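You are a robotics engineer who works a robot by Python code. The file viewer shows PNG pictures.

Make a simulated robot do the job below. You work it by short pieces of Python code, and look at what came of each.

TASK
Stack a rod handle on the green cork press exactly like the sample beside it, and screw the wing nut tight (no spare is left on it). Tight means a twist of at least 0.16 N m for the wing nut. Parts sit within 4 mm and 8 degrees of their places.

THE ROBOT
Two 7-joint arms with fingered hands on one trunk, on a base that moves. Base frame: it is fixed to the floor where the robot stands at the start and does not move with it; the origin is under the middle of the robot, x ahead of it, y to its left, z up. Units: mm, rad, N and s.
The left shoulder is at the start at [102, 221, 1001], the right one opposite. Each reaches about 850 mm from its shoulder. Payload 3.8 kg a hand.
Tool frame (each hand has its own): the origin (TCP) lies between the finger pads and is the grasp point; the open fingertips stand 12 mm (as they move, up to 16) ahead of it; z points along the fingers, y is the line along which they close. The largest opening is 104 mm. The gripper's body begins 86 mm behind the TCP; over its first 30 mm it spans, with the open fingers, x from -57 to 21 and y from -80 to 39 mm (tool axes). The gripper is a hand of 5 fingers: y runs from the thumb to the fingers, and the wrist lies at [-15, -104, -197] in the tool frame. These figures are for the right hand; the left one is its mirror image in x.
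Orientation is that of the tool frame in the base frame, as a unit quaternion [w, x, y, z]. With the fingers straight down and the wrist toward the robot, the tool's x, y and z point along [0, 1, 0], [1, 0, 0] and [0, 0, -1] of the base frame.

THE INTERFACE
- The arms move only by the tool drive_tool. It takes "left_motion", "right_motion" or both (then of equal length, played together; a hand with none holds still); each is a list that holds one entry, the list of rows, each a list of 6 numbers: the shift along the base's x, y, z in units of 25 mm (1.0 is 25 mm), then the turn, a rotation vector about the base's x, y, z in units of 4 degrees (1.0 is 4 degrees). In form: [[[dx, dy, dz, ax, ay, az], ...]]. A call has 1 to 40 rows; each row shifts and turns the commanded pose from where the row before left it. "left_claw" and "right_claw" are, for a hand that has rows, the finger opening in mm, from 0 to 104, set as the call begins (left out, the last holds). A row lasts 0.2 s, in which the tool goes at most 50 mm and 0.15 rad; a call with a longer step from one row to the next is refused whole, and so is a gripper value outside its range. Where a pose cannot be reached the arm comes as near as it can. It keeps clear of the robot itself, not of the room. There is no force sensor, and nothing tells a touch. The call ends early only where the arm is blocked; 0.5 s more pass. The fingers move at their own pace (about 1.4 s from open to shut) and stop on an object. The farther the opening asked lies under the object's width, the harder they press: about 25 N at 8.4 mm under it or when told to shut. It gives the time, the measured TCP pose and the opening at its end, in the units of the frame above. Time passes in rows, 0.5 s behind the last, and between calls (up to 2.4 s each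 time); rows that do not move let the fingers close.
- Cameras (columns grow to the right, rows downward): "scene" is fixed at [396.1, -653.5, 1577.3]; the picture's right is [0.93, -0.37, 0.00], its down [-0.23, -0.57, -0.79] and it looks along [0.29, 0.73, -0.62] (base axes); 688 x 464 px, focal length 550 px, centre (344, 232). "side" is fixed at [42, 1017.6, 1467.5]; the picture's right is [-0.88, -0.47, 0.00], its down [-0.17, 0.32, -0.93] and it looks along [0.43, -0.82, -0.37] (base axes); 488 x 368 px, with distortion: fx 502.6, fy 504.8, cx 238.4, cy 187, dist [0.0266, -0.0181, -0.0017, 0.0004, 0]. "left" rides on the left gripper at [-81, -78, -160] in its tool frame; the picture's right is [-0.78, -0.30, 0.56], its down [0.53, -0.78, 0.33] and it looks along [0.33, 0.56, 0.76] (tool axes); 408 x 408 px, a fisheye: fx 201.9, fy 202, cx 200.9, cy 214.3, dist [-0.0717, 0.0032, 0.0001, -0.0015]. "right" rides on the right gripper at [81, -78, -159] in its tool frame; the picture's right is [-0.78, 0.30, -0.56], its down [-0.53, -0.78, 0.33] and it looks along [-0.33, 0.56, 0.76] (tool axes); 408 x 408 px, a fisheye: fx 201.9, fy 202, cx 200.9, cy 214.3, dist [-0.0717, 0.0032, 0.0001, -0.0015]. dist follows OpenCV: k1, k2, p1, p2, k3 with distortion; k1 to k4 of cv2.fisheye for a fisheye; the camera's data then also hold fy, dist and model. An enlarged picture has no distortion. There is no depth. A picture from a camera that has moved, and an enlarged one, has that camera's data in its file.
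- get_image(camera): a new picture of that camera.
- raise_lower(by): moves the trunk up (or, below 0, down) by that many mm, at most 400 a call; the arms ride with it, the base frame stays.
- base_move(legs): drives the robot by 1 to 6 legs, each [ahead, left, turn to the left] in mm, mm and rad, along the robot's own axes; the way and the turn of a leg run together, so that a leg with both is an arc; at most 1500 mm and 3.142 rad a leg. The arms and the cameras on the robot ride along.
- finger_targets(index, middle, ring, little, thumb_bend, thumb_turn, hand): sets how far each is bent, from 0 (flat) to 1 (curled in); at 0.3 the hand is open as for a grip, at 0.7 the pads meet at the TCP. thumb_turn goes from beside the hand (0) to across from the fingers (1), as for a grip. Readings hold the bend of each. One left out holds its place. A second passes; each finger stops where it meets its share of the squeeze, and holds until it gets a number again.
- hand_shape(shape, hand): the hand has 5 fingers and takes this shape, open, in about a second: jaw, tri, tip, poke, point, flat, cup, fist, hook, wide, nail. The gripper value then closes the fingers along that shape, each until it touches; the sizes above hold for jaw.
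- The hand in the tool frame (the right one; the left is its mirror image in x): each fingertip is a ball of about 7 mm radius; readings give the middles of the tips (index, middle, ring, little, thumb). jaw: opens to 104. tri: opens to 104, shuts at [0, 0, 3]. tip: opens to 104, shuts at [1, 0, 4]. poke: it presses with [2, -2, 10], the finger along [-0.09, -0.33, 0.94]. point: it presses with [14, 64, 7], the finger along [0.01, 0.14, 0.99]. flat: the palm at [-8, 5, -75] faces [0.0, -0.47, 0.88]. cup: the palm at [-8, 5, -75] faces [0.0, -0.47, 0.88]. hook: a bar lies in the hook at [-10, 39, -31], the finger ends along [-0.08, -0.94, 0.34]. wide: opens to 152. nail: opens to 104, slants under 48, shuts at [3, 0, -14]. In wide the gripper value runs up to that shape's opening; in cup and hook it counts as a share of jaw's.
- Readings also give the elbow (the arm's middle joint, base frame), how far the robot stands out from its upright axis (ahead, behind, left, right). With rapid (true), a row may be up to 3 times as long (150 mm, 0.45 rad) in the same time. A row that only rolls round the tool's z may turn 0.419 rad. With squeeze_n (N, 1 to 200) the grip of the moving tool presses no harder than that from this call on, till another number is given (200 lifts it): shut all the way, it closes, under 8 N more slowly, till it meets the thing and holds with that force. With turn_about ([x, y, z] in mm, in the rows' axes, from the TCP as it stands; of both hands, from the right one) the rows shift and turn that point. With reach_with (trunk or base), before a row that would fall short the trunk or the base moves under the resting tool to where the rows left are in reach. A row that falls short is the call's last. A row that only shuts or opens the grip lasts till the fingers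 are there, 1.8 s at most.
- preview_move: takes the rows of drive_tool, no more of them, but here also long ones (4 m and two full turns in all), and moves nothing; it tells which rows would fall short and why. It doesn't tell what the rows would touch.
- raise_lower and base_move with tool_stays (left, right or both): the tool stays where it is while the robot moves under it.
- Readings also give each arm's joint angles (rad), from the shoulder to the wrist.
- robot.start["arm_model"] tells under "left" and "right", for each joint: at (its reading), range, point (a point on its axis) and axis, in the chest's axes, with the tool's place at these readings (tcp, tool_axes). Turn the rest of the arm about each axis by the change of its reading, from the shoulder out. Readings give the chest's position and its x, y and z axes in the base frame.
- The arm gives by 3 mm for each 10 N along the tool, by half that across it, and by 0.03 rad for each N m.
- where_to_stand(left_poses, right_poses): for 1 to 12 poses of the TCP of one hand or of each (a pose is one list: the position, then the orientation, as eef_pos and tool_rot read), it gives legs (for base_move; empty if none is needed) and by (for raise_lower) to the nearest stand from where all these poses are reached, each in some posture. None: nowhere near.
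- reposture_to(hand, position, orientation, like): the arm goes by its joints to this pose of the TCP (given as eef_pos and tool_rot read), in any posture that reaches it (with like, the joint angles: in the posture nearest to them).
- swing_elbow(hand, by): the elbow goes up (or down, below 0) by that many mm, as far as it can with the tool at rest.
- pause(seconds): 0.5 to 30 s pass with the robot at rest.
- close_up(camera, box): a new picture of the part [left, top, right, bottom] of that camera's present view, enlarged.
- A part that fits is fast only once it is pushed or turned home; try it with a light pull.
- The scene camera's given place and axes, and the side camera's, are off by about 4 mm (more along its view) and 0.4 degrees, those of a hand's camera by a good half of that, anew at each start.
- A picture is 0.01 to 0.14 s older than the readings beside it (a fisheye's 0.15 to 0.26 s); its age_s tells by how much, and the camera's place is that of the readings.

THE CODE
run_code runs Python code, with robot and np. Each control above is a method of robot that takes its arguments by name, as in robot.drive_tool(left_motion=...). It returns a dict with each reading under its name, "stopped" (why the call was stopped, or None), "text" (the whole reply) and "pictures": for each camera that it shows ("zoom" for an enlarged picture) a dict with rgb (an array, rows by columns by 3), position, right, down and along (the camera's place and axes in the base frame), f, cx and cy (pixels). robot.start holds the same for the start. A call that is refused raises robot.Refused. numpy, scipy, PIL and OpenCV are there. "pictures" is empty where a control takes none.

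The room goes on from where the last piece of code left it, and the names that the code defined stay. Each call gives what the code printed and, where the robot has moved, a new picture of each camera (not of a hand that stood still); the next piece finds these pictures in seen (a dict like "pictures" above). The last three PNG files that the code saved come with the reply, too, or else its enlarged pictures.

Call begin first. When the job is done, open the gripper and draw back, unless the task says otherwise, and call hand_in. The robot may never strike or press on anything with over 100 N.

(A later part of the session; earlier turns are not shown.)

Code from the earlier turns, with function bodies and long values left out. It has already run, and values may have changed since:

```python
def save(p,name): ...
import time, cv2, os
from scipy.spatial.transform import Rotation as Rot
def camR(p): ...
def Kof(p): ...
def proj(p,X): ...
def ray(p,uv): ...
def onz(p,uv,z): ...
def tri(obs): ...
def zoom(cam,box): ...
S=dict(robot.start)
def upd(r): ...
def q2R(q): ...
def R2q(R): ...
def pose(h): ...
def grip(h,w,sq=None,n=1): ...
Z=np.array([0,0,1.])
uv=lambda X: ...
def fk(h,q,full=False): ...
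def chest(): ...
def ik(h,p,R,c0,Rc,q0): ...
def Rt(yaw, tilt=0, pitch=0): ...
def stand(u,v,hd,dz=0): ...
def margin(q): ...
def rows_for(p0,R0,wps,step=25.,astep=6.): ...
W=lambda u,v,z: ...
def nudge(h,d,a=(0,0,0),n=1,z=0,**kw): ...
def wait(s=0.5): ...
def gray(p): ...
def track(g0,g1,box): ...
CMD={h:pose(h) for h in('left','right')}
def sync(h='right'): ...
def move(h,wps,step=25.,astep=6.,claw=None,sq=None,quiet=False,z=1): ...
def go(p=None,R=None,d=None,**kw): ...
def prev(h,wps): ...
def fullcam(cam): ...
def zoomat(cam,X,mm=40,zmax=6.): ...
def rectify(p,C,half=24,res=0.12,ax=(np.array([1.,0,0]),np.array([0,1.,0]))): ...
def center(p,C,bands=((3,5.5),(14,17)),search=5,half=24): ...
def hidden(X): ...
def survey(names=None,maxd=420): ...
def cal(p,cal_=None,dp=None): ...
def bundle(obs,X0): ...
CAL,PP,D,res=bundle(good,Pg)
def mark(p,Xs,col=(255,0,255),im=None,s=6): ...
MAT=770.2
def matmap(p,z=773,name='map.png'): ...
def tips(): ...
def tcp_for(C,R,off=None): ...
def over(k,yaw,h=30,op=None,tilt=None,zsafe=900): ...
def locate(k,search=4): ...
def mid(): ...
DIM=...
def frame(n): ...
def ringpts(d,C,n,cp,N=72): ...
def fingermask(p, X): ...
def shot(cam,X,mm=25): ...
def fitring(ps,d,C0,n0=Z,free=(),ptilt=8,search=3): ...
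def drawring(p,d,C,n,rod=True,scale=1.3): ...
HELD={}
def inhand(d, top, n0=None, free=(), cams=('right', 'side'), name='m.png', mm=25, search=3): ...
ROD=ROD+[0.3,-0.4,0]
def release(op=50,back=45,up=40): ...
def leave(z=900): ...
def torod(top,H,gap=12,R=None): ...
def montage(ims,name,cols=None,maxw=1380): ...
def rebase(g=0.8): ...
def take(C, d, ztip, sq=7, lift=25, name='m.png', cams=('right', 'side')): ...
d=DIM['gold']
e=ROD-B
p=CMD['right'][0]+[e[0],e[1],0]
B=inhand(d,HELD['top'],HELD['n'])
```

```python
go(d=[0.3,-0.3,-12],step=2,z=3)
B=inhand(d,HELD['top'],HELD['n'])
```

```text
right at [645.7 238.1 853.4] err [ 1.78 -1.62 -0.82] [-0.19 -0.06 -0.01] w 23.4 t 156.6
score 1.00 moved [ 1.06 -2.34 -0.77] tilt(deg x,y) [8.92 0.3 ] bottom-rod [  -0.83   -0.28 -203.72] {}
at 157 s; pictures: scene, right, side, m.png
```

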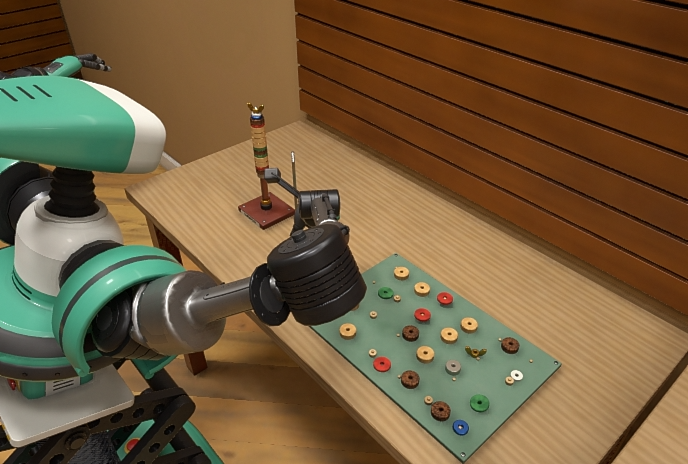

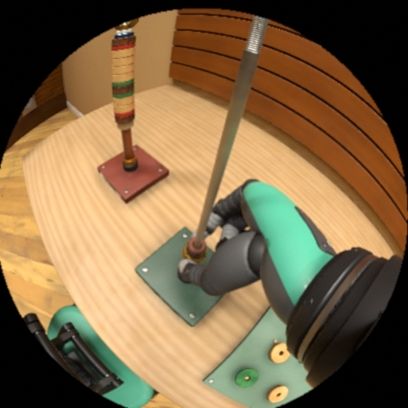

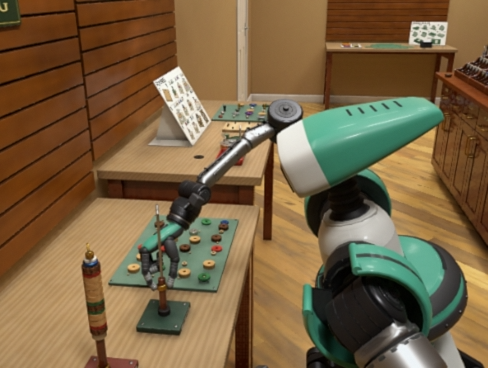

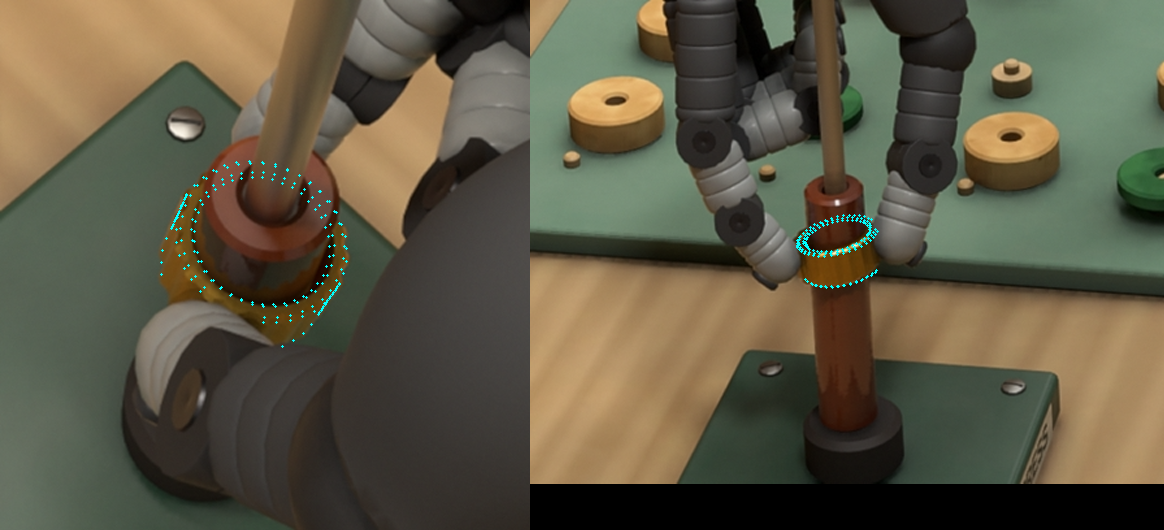

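```python
go(d=[0,0,-46],step=4,z=2)
release(42)
pb=shot('side',ROD*[1,1,0]+Z*830,60);pc=shot('right',ROD*[1,1,0]+Z*800,30)
leave(900)
def hover(k,kind,yaw,op=None,free=(),name='m.png',extra=(),dz=0.6):
    over(k,yaw,op=op)
    X=PP[k]+Z*dz;ps=[shot('right',X,25),shot('side',X,25)]
    for p in ps: p['tips']=S['right_fingertips']
    C,n,dd,s=fitring(ps,DIM[kind],X,Z,free,ptilt=1,search=1.5);print(k,'off',C-X,'top',round(C[2]-MAT,1),{f:round(dd[f],2) for f in free},round(s,2))
    if name: montage(list(extra)+[drawring(p,dd,C,n,False,1) for p in ps],name,2)
    return C,dd
C,dd=hover('silver','silver',-15,free=('R','H'),extra=[pc,pb])
```

```text
right at [647.1 236.7 808.2] err [ 0.38 -0.22 -1.62] [-0.19 -0.06 -0.01] w 23.4 t 159.5
right at [690.6 120.  902.1] err [ 1.57 -2.09 -2.1 ] [-0.19 -0.06 -0.01] w 42.6 t 164.3
right at [ 810.2 -145.9  816.2] err [ 0.92 -1.42 -2.75] [-0.35  0.07  0.11] w 42.6 t 167.5
silver off [ 0.19  0.77 -0.26] top 12.9 {'R': np.float64(13.37), 'H': np.float64(12.88)} 1.23
at 168 s; pictures: scene, right, side, m.png
```

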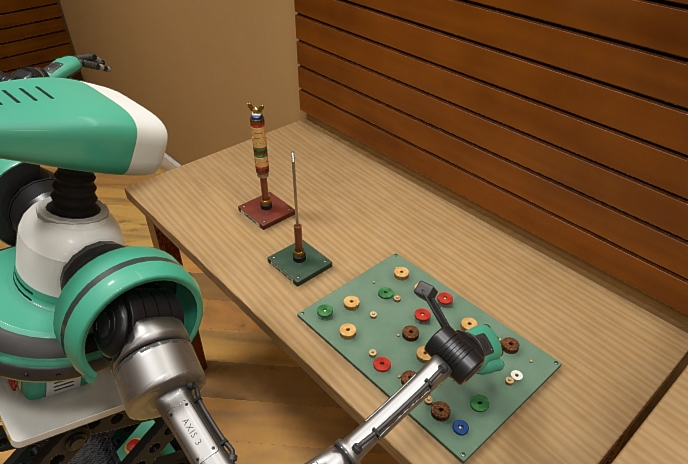

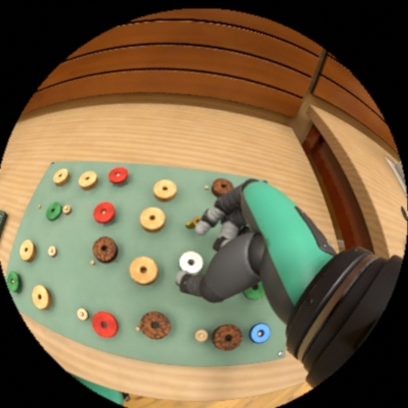

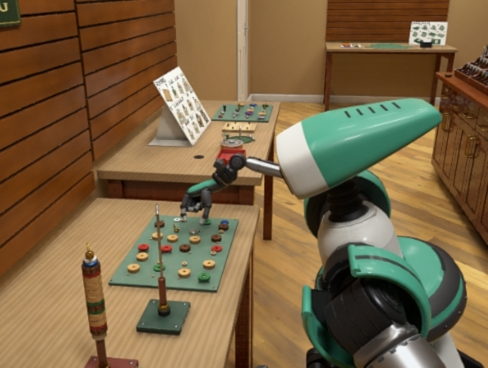

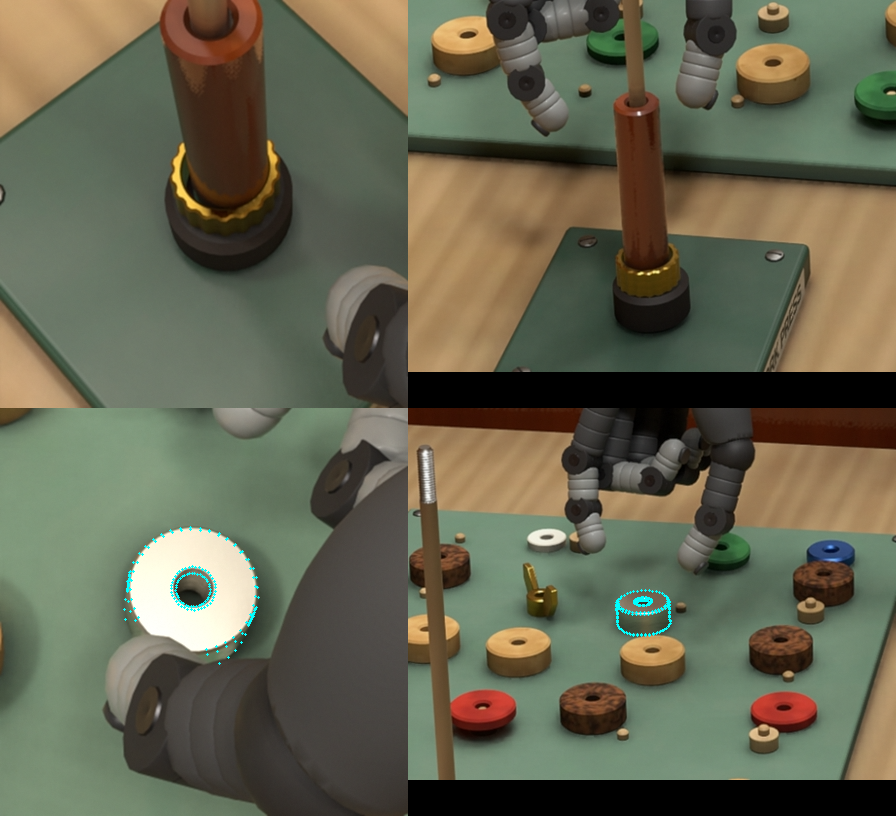

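```python
DIM['silver'].update(R=13.4,H=12.8);d=DIM['silver']
take(C,d,MAT+8.3,sq=8,name='m0.png')
def align(d,gap=3.5,tol=0.9,name='m.png',lev=3.5,cams=('right','side')):
    for it in range(4):
        B=inhand(d,HELD['top'],HELD['n'] if it else None,name=name,cams=cams)
        e=ROD+Z*gap-B;n=HELD['N'];tl=np.degrees(np.arccos(n[2]))
        assert np.linalg.norm(e[:2])<8 and tl<25
        if it and np.linalg.norm(e[:2])<tol and abs(e[2])<2.5 and tl<lev+1: break
        p,R=CMD['right']
        if tl>lev:
            ax=np.cross(n,Z);Q=Rot.from_rotvec(ax/np.linalg.norm(ax)*np.radians(tl)).as_matrix();t=pose('right')[0]
            p=p+(B-t)-Q@(B-t);R=Q@R;e[2]+=3 if tl>8 else 0
        move('right',[(p+e*[0.9,0.9,1],R,4)],astep=2,z=3,quiet=True)
    return B
torod(HELD['top'],d['H']);B=align(d)
```

```text
tips z [np.float64(10.1), np.float64(11.6)] err [ 0.01 -1.25 -2.35]
w 23.8 [-0.8, 18.2, 4.1] [0.3, -19.1, 2.4]
score 1.20 moved [ 0.01 -0.28  1.58] tilt(deg x,y) [ 1.32 -0.02] bottom-rod [ 162.87 -383.14 -253.38] {}
score 1.22 moved [-0.57  1.21  0.63] tilt(deg x,y) [0.57 0.06] bottom-rod [-2.07  2.25 12.83] {}
score 1.27 moved [ 1.96 -0.9  -1.12] tilt(deg x,y) [-0.32 -0.5 ] bottom-rod [ 3.08 -0.12  3.11] {}
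score 1.18 moved [-0.94  0.55  0.42] tilt(deg x,y) [1.22 0.53] bottom-rod [-1.11 -0.7   3.13] {}
score 1.31 moved [ 1.53  0.48 -0.22] tilt(deg x,y) [ 0.14 -0.33] bottom-rod [0.67 1.56 3.71] {}
at 183 s; pictures: scene, right, side, m0.png, m.png
```

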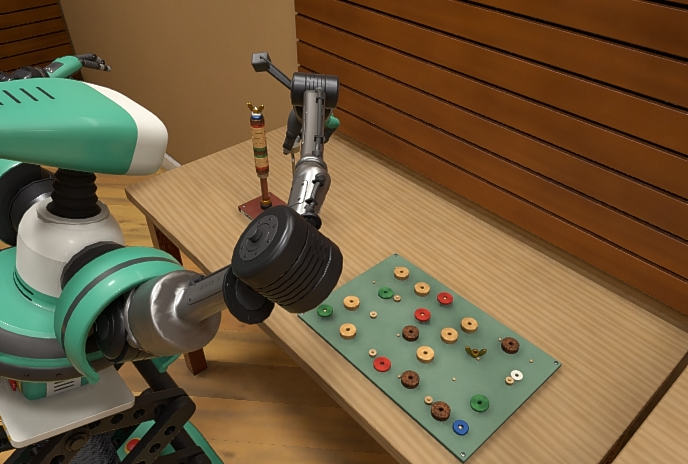

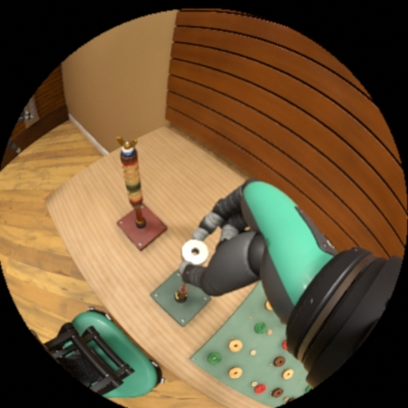

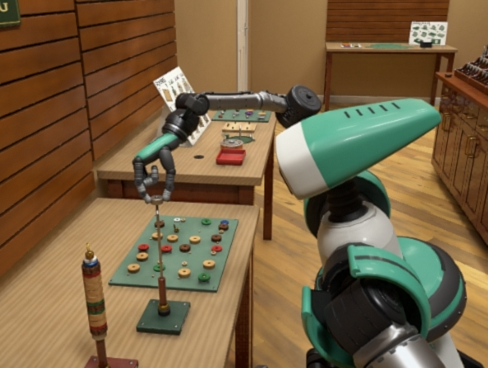

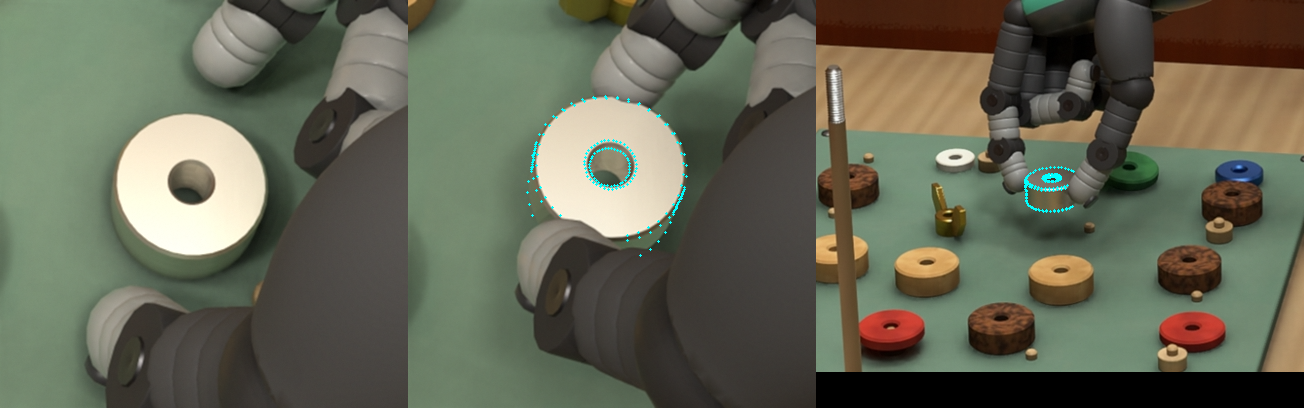

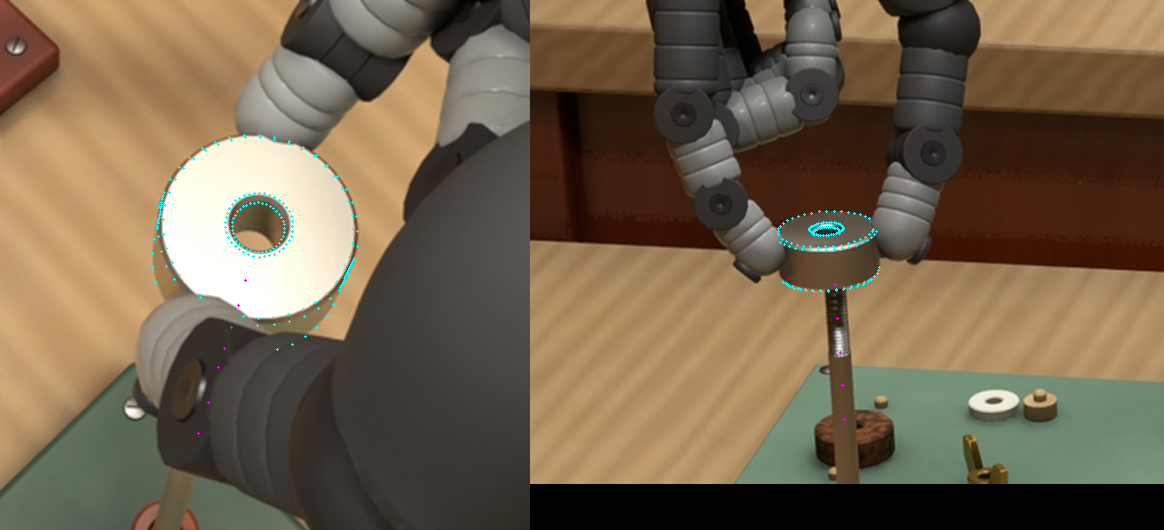

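```python
def align(d,gap=3.5,tol=1.0,name='m.png',lev=3.5,cams=('right','side'),first=True,N=6):
    for it in range(N):
        B=inhand(d,HELD['top'],HELD['n'] if (it or not first) else None,name=name,cams=cams,search=3 if it==0 else 1.5)
        e=ROD+Z*gap-B;n=HELD['N'];tl=np.degrees(np.arccos(n[2]))
        assert np.linalg.norm(e[:2])<8 and tl<25
        if np.linalg.norm(e[:2])<tol and abs(e[2])<2.5 and tl<lev+1: return B
        p,R=CMD['right']
        if tl>lev:
            ax=np.cross(n,Z);Q=Rot.from_rotvec(ax/np.linalg.norm(ax)*np.radians(tl)).as_matrix();t=pose('right')[0]
            p=p+(B-t)-Q@(B-t);R=Q@R;e[2]+=3 if tl>8 else 0
        g=0.75 if np.linalg.norm(e[:2])>2.5 else 0.55
        move('right',[(p+e*[g,g,1 if abs(e[2])>1.2 else 0],R,4)],astep=2,z=3,quiet=True)
    raise RuntimeError('not aligned')
def thread(d,B,extra=6,name='m.png'):
    dz=B[2]-ROD[2]+d['H']+extra;top0=HELD['top'].copy()
    go(d=[0,0,-dz],step=2.5,z=3,quiet=True)
    B2=inhand(d,HELD['top'],HELD['n'],name=name)
    print('went',round(B[2]-B2[2],1),'of',round(dz,1));return B2,abs(B[2]-B2[2]-dz)<3 and np.linalg.norm((B2-ROD)[:2])<2
B=align(d,first=False,tol=1.1)
B,ok=thread(d,B)
```

```text
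score 1.31 moved [-0.85 -0.93 -0.61] tilt(deg x,y) [ 0.35 -0.05] bottom-rod [ 0.57 -1.23  2.9 ] {}
score 1.20 moved [ 0.71 -0.33  0.98] tilt(deg x,y) [-1.57 -1.11] bottom-rod [0.6  0.48 2.79] {}
score 1.23 moved [0.44 0.77 0.63] tilt(deg x,y) [-0.06 -0.02] bottom-rod [  0.1   -0.79 -18.39] {}
went 21.2 of 21.6
at 187 s; pictures: scene, right, side, m.png
```

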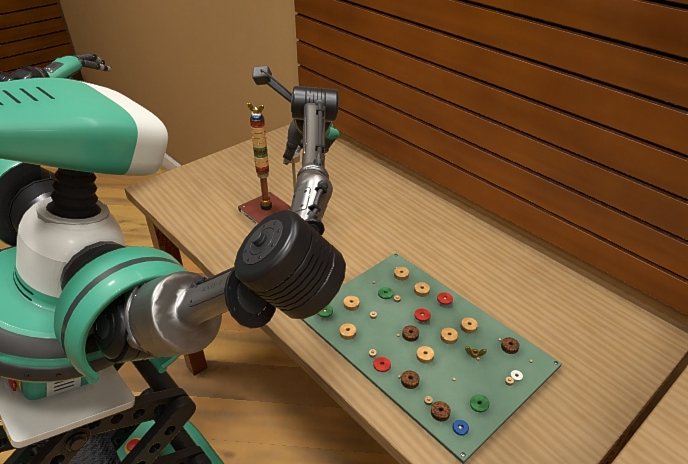

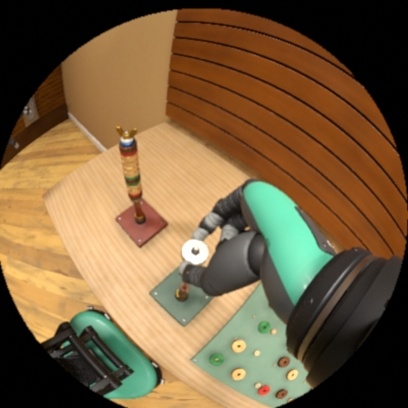

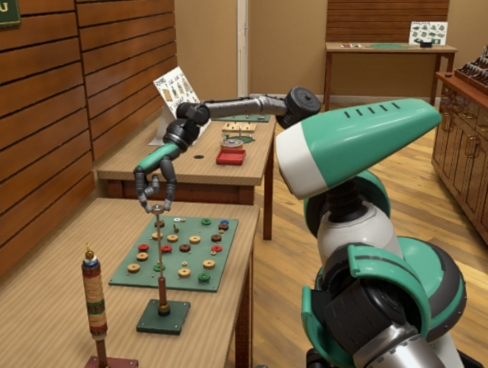

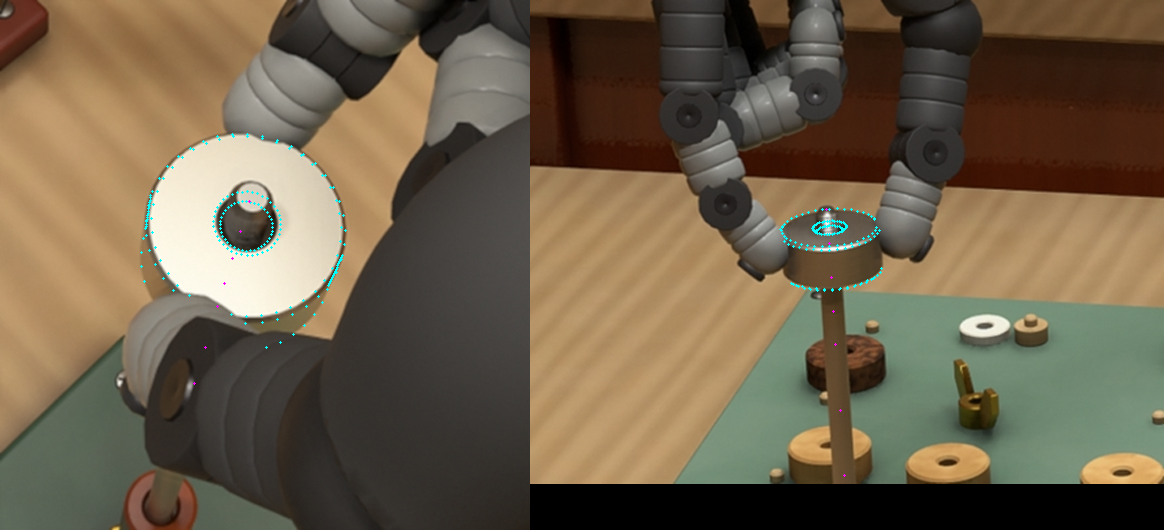

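```python
STACK=869.3
def seat(d,B,clear=2.5,op=None):
    global STACK
    p=CMD['right'][0];dz=B[2]-(STACK+clear)
    if dz>12: move('right',[(p-Z*(dz-8),None,10),(p-Z*dz,None,4)],z=2,quiet=True)
    elif dz>0: move('right',[(p-Z*dz,None,3)],z=2,quiet=True)
    release(op or 2*d['R']+18)
    C0=np.r_[ROD[:2],STACK+d['H']];ps=[shot('right',C0,25),shot('side',C0-Z*10,25)]
    C,n,dd,s=fitring(ps,d,C0,Z,ptilt=2,search=1.5);print('seated: off',C-C0,'top',round(C[2],1),'tilt',np.degrees(n[:2]),round(s,2))
    STACK+=d['H']
    return ps
ex=seat(d,B)
leave(920)
C,dd=hover('burl4','cork',-8,free=('R','H'),extra=ex)
```

```text
seated: off [ 1.21 -1.64 -0.63] top 881.5 tilt [-0.41 -0.12] 1.17
right at [ 932.7 -142.2  811.2] err [ 2.18 -0.46  2.25] [-0.43  0.31  0.07] w 45.0 t 198.6
burl4 off [ 1.6  -0.78 -1.33] top 12.4 {'R': np.float64(15.98), 'H': np.float64(12.7)} 1.1
at 199 s; pictures: scene, right, side, m.png
```

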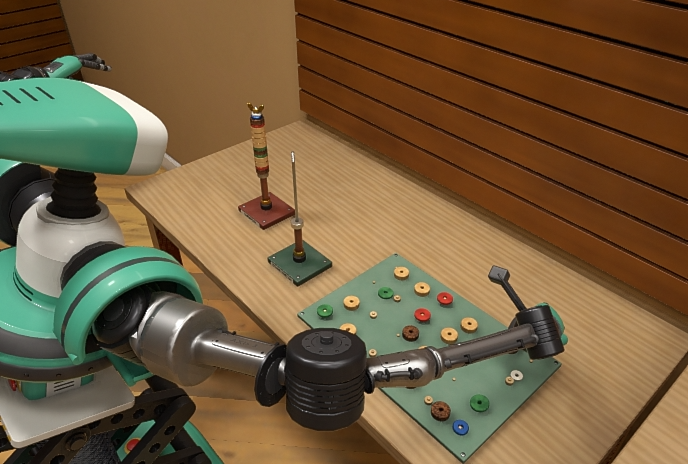

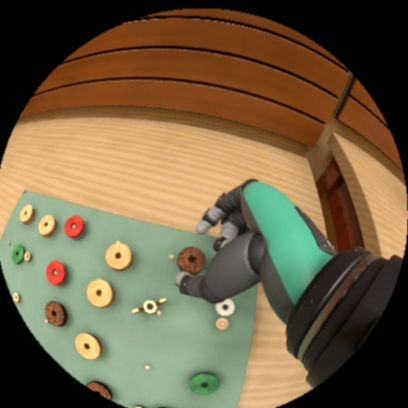

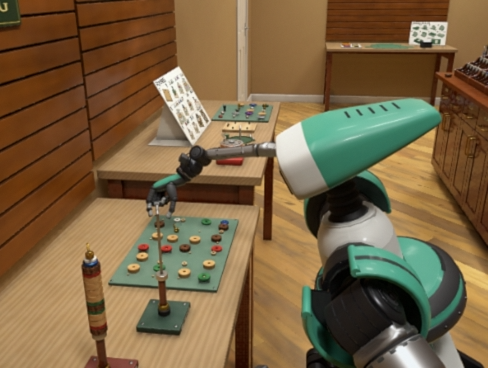

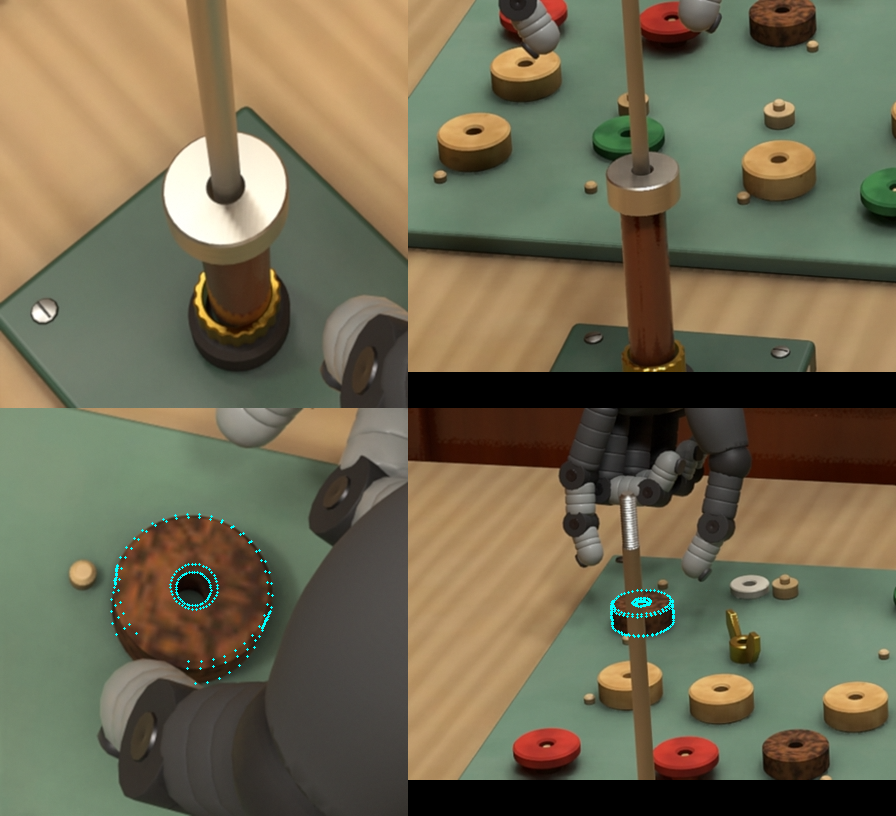

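```python
d=DIM['cork']
def carry(d):
    assert S['right_width']>2*d['R']-9,'not held'
    torod(HELD['top'],d['H']);B=align(d);return thread(d,B)
take(C,d,MAT+8.5,sq=7,name='m0.png')
B,ok=carry(d)
```

```text
tips z [np.float64(8.8), np.float64(9.9)] err [ 0.47 -0.14 -0.55]
w 30.2 [0.1, 19.9, 3.8] [-0.3, -24.1, 3.1]
score 1.00 moved [-0.98  1.31  0.58] tilt(deg x,y) [0.13 1.16] bottom-rod [ 287.45 -377.7  -251.93] {}
score 1.29 moved [-0.75  0.79 -0.65] tilt(deg x,y) [-0.26  0.62] bottom-rod [-0.83  1.49 11.9 ] {}
score 1.17 moved [0.22 0.08 1.03] tilt(deg x,y) [1.38 1.68] bottom-rod [0.43 0.94 3.24] {}
score 1.31 moved [ 1.83 -0.34 -1.52] tilt(deg x,y) [0.56 1.34] bottom-rod [0.84 0.58 3.31] {}
score 1.31 moved [-1.35 -0.36  0.91] tilt(deg x,y) [0.59 1.17] bottom-rod [ 0.49 -0.54  2.82] {}
score 1.20 moved [-0.48 -0.42 -0.64] tilt(deg x,y) [0.64 0.78] bottom-rod [  0.39  -0.38 -18.72] {}
went 21.5 of 21.5
at 216 s; pictures: scene, right, side, m0.png, m.png
```

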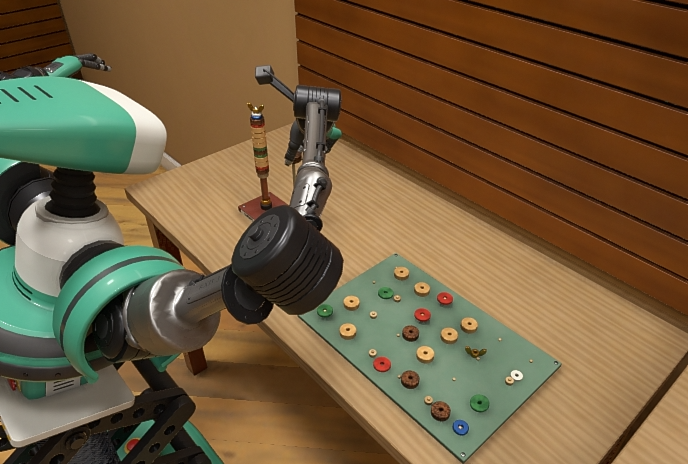

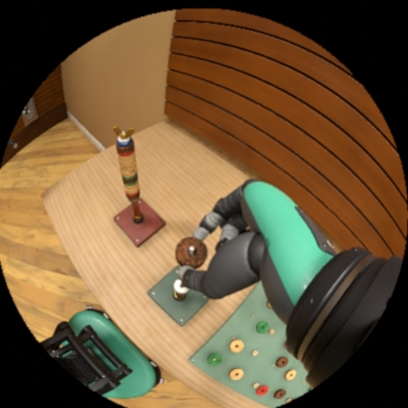

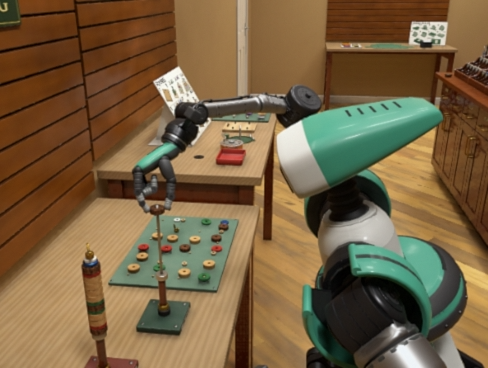

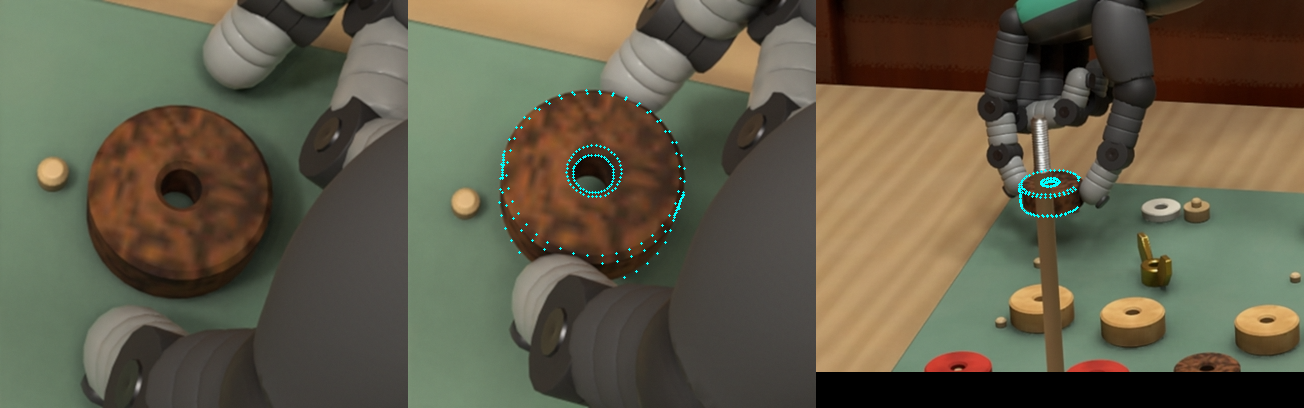

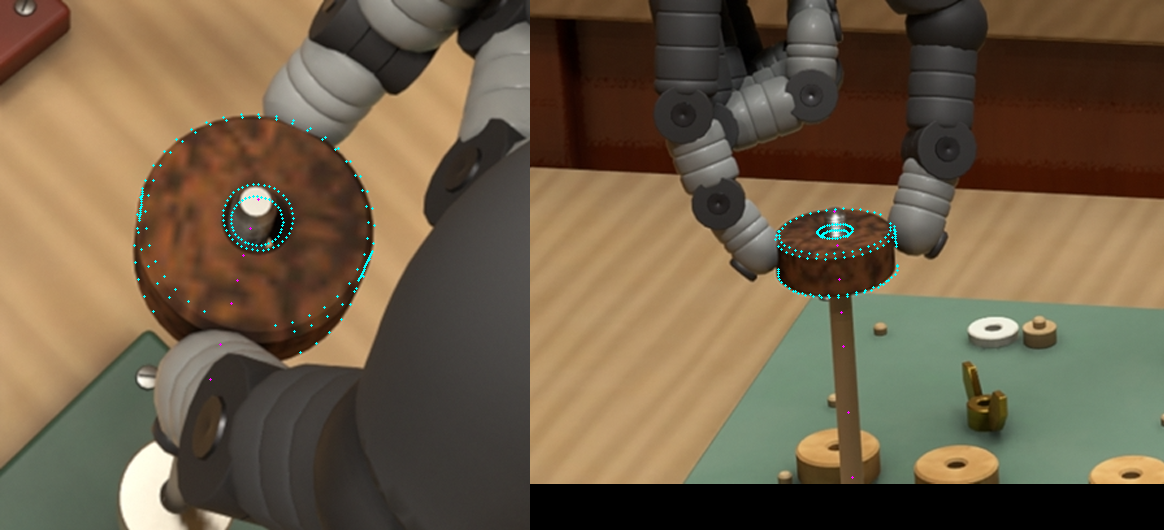

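```python
ex=seat(d,B)
leave(920)
C,dd=hover('red2','thin',-15,free=('R','H'),extra=ex)
zz1=dict(z1_['pictures']['zoom']) if 'z1_' in globals() else None
ps=[shot('scene',[628,454,980],85),shot('side',[628,454,980],85)]
SC,n,dd2,s=fitring(ps,dict(R=15.9,H=150,c=1,rh=3.5,c2=1),np.array([628.,454,1030]),Z,ptilt=0.3,search=3);print(SC,n)
def strip(ax,cam,z0=770,z1=1065):
    cp=fullcam(cam)['position'];v=(cp-ax)*[1,1,0];v/=np.linalg.norm(v);s=np.cross(Z,v);out=[]
    for za,zb in((z1,965),(965,865),(865,z0)):
        p=shot(cam,np.r_[ax[:2],(za+zb)/2],60);zs=np.arange(za,zb,-0.3);xs=np.arange(-24,24,0.3)
        rad=np.where(zs>1032,6,np.where(zs>882,15.9,np.where(zs>869,13.4,np.where(zs>803,8.4,13))))
        dep=np.sqrt(np.maximum(rad[:,None]**2-xs[None]**2,0))
        X=np.r_[ax[:2],0]+xs[None,:,None]*s+dep[...,None]*v+zs[:,None,None]*Z
        u=proj(p,X.reshape(-1,3)).astype(np.float32).reshape(len(zs),len(xs),2)-0.5
        out.append(cv2.remap(np.asarray(p['rgb']).astype(np.uint8),u[...,0],u[...,1],cv2.INTER_LINEAR))
    im=np.ascontiguousarray(np.vstack(out))
    for z in range(780,1065,10):
        y=int((z1-z)/0.3);cv2.line(im,(0,y),(12,y),(255,255,255),1);cv2.putText(im,str(z),(0,y-2),0,0.33,(255,255,255),1)
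    return im
montage([strip(SC,'scene'),strip(SC,'side'),strip(ROD,'scene'),strip(ROD,'side')],'m2.png')
```

```text
seated: off [ 0.99 -0.72 -0.08] top 894.7 tilt [-0.25 -0.14] 1.13
right at [817.1 -15.2 815.8] err [ 1.75 -1.51 -2.35] [-0.19  0.16 -0.21] w 46.1 t 227.4
red2 off [-0.9   1.52  2.42] top 14.7 {'R': np.float64(15.78), 'H': np.float64(6.26)} 1.22
[ 628.82  453.63 1031.9 ] [-0. -0.  1.]
at 227 s; pictures: scene, right, side, m.png, m2.png
```

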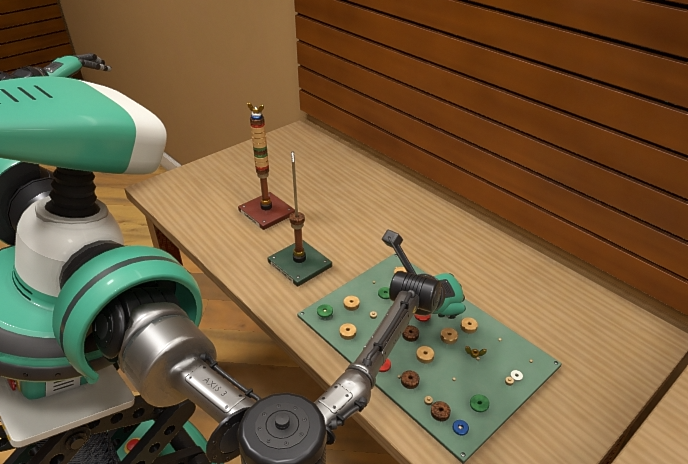

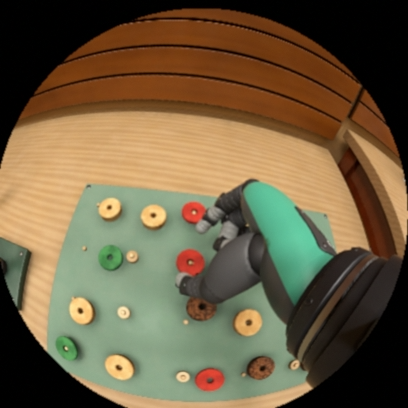

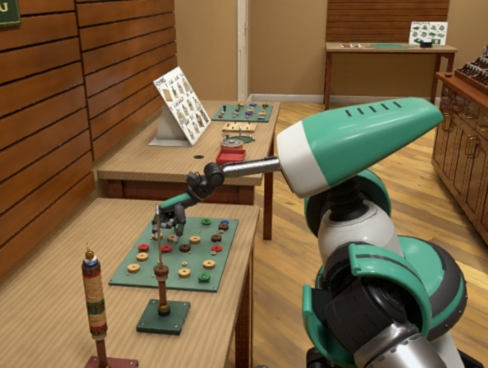

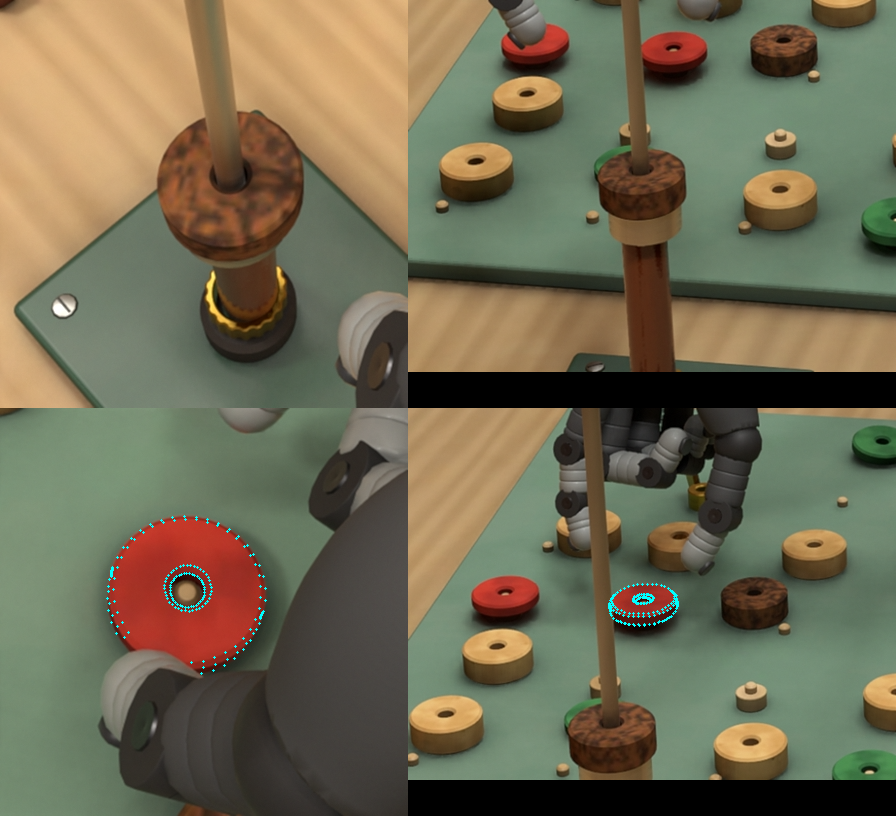

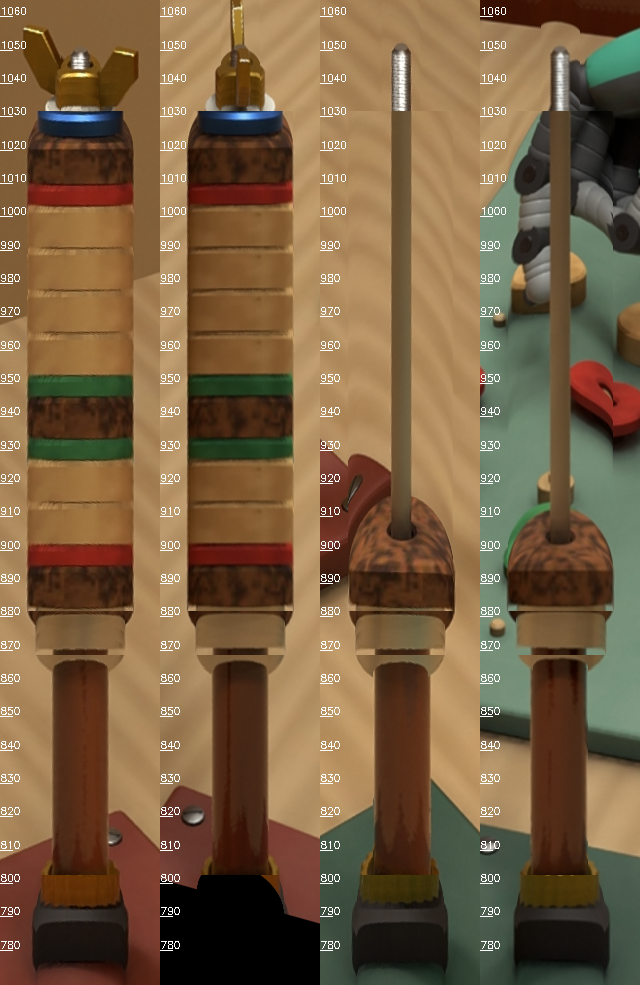

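```python
DIM['thin'].update(H=6.35)
def atz(C,z):
    o=cal(dict(fullcam('right'),cam='right'))['position'];return o+(C-o)*(z-o[2])/(C[2]-o[2])
d=DIM['thin'];C=atz(C,MAT+12.7);print(C-PP['red2'])
take(C,d,MAT+9.5,sq=6,name='m0.png')
B,ok=carry(d)
```

```text
[-0.16  1.64  0.98]
tips z [np.float64(9.0), np.float64(9.5)] err [-0.5   0.42  0.95]
w 27.9 [0.5, 18.0, 3.9] [0.5, -23.7, 2.6]
score 1.21 moved [-0.94 -1.15  1.54] tilt(deg x,y) [0.   0.09] bottom-rod [ 169.91 -251.14 -243.81] {}
score 1.23 moved [-1.02 -0.45 -1.64] tilt(deg x,y) [-0.07 -0.17] bottom-rod [-0.44  0.03 10.35] {}
score 1.21 moved [-0.01 -0.82  0.15] tilt(deg x,y) [-0.27 -0.13] bottom-rod [ 1.08 -0.3   3.4 ] {}
score 1.21 moved [ 0.04 -0.07 -0.07] tilt(deg x,y) [-0.31 -0.32] bottom-rod [ 1.12 -0.35  3.43] {}
score 1.32 moved [1.03 1.83 0.39] tilt(deg x,y) [-0.79 -0.53] bottom-rod [0.9  0.7  3.22] {}
score 1.22 moved [-1.35 -1.57 -0.18] tilt(deg x,y) [ 0.01 -0.1 ] bottom-rod [-0.14 -0.21  4.04] {}
score 1.31 moved [0.92 1.04 0.37] tilt(deg x,y) [-0.8  -0.88] bottom-rod [ -0.33   0.12 -12.19] {}
went 16.2 of 16.4
at 244 s; pictures: scene, right, side, m0.png, m.png
```

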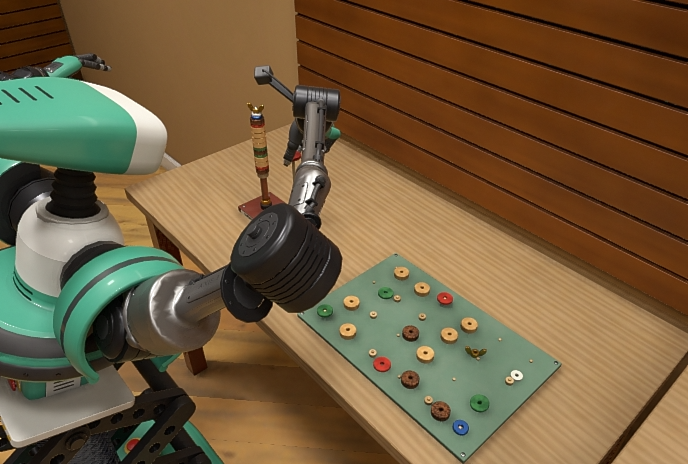

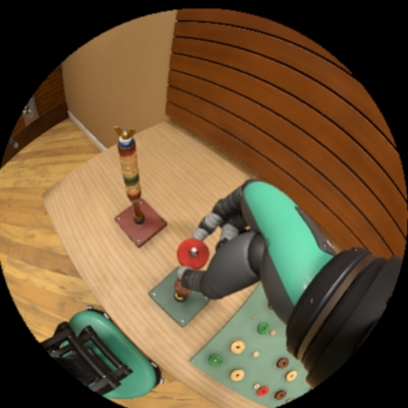

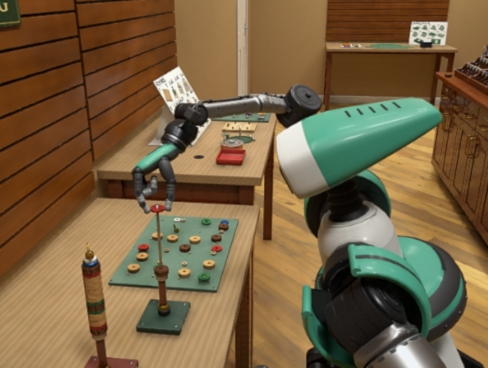

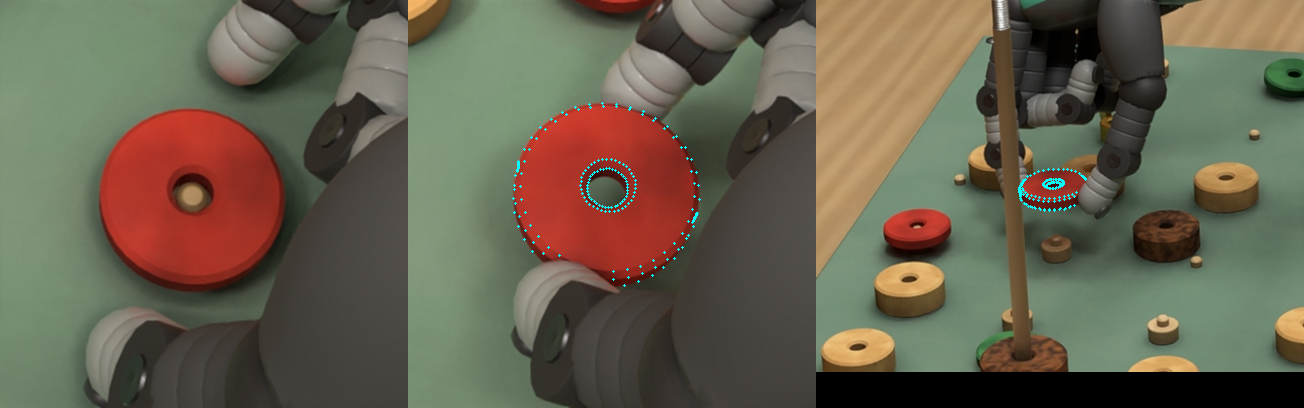

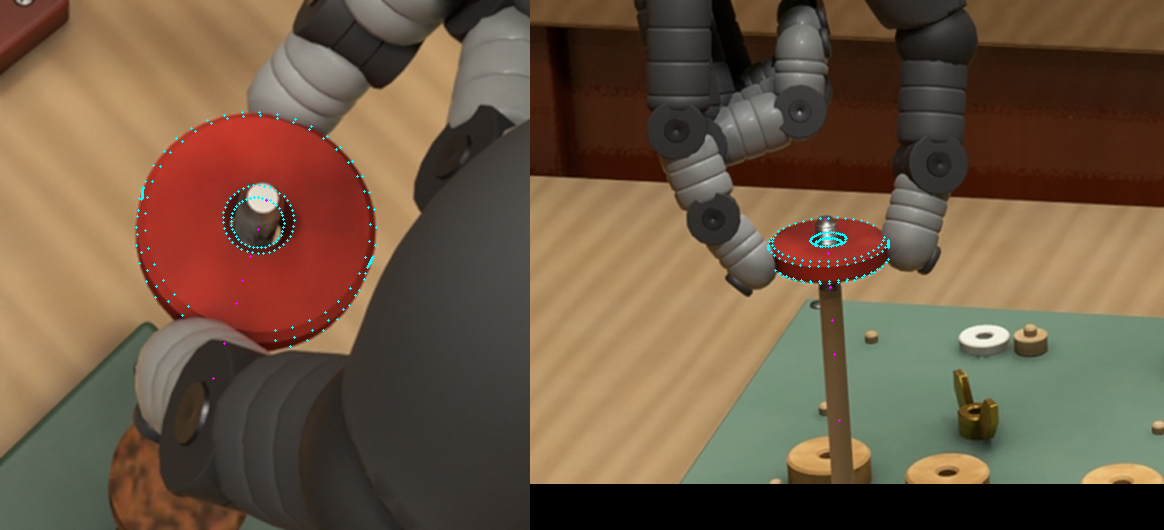

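```python
def nextpart(k,kind,yaw,ztip,sq=7,ex=(),top=None):
    global d,B,ok,C
    leave(max(920,STACK+30));d=DIM[kind]
    C,dd=hover(k,kind,yaw,free=('R','H'),name=None);C=atz(C,MAT+(top or d['H']));print('use',C-PP[k])
    assert np.linalg.norm((C-PP[k])[:2])<4
    take(C,d,MAT+ztip,sq=sq,name=None if False else 'tmp.png');pk=[drawring(p,HELD['d'],HELD['C'],HELD['N'],False,1) for p in HELD['ps']];os.remove('tmp.png')
    try: B,ok=carry(d)
    finally:
        montage([cv2.resize(np.asarray(i['rgb'] if isinstance(i,dict) else i).astype(np.uint8),None,fx=.8,fy=.8,interpolation=cv2.INTER_AREA) for i in list(ex)+pk],'m0.png')
ex=seat(d,B,clear=4)
nextpart('cork2','cork',10,8.5,ex=ex)
```

```text
seated: off [ 0.05 -0.16  0.38] top 901.5 tilt [ 0.24 -0.03] 1.15
right at [854.6  51.9 812.7] err [-0.61 -0.47  0.75] [ 0.06 -0.05 -0.28] w 43.5 t 254.9
cork2 off [0.04 0.4  0.52] top 13.3 {'R': np.float64(15.96), 'H': np.float64(13.11)} 1.27
use [0.22 0.52 0.5 ]
tips z [np.float64(9.0), np.float64(10.7)] err [-0.18  1.46 -0.75]
w 24.5 [0.2, 18.9, 5.0] [0.2, -24.0, 3.3]
score 1.11 moved [-2.63 -2.41  1.3 ] tilt(deg x,y) [0.9 0.3] bottom-rod [ 202.11 -185.7  -253.29] {}
score 1.15 moved [ 1.06 -0.01 -1.34] tilt(deg x,y) [ 0.74 -0.14] bottom-rod [-0.03  0.09  9.49] {}
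score 1.21 moved [ 0.09  1.18 -0.87] tilt(deg x,y) [ 0.29 -0.38] bottom-rod [ 0.45 -0.48  3.5 ] {}
score 1.06 moved [0.7  0.65 0.46] tilt(deg x,y) [ 2.42 -1.59] bottom-rod [ -0.51   0.53 -18.51] {}
went 22.0 of 22.2
at 269 s; pictures: scene, side, m.png, m0.png
```

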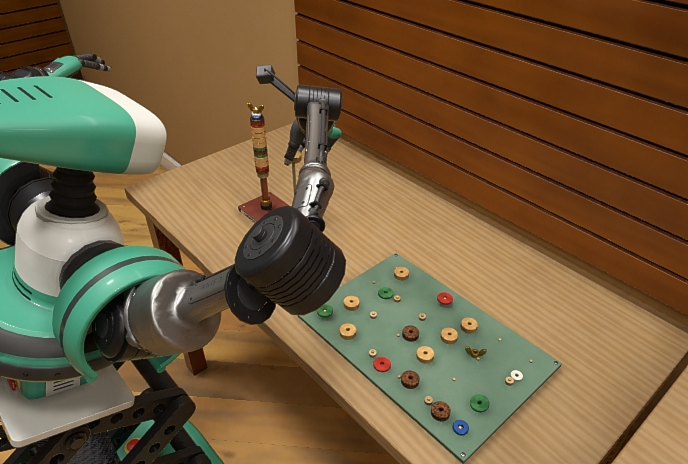

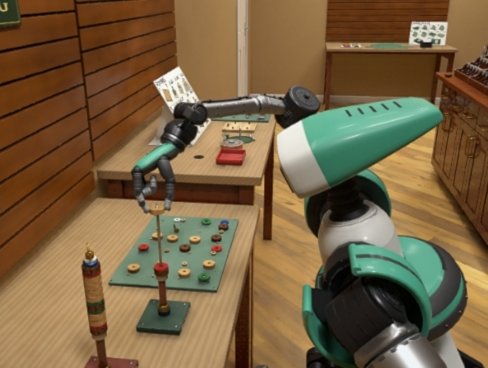

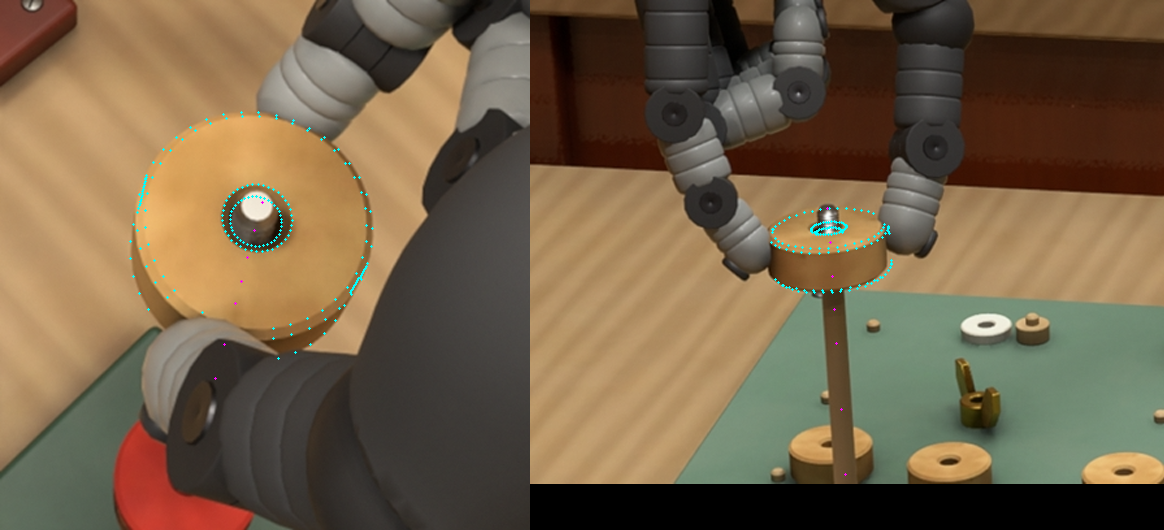

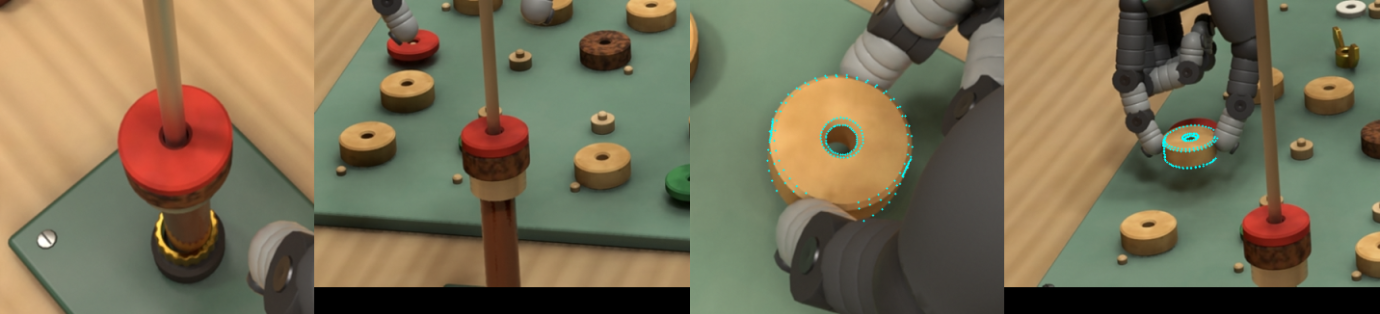

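```python
assert ok
ex=seat(d,B)
nextpart('cork1','cork',10,8.3,ex=ex)
```

```text
seated: off [ 1.8  -0.86 -0.59] top 913.3 tilt [-0.41  0.31] 1.02
right at [838.3 111.5 813.7] err [-2.17 -0.57 -0.25] [-0.34  0.15 -0.13] w 45.6 t 278.9
cork1 off [-0.85  1.23  1.22] top 14.0 {'R': np.float64(15.84), 'H': np.float64(13.12)} 1.28
use [-0.47  1.51  0.48]
right at [832.8 111.5 781.2] err [2.87 0.94 0.55] [-0.34  0.15 -0.13] w 46.1 t 280.8
tips z [np.float64(7.5), np.float64(8.7)] err [0.47 1.14 0.05]
w 28.8 [-0.3, 17.9, 4.4] [1.8, -24.9, 2.9]
score 1.18 moved [-1.42 -3.02  1.15] tilt(deg x,y) [1.08 0.55] bottom-rod [ 186.32 -127.19 -253.06] {}
score 1.24 moved [ 1.91  0.08 -2.38] tilt(deg x,y) [0.68 1.82] bottom-rod [ 0.96 -0.27 10.08] {}
score 1.17 moved [-1.67 -1.08 -0.13] tilt(deg x,y) [1.32 1.91] bottom-rod [ 1.05 -0.97  2.85] {}
score 1.09 moved [ 0.23 -0.21  0.99] tilt(deg x,y) [1.53 2.08] bottom-rod [-0.17 -0.62  3.54] {}
score 1.13 moved [ 0.49  0.47 -0.39] tilt(deg x,y) [1.71 1.51] bottom-rod [  0.19  -1.43 -20.16] {}
went 23.7 of 22.2
at 294 s; pictures: scene, side, m.png, m0.png
```

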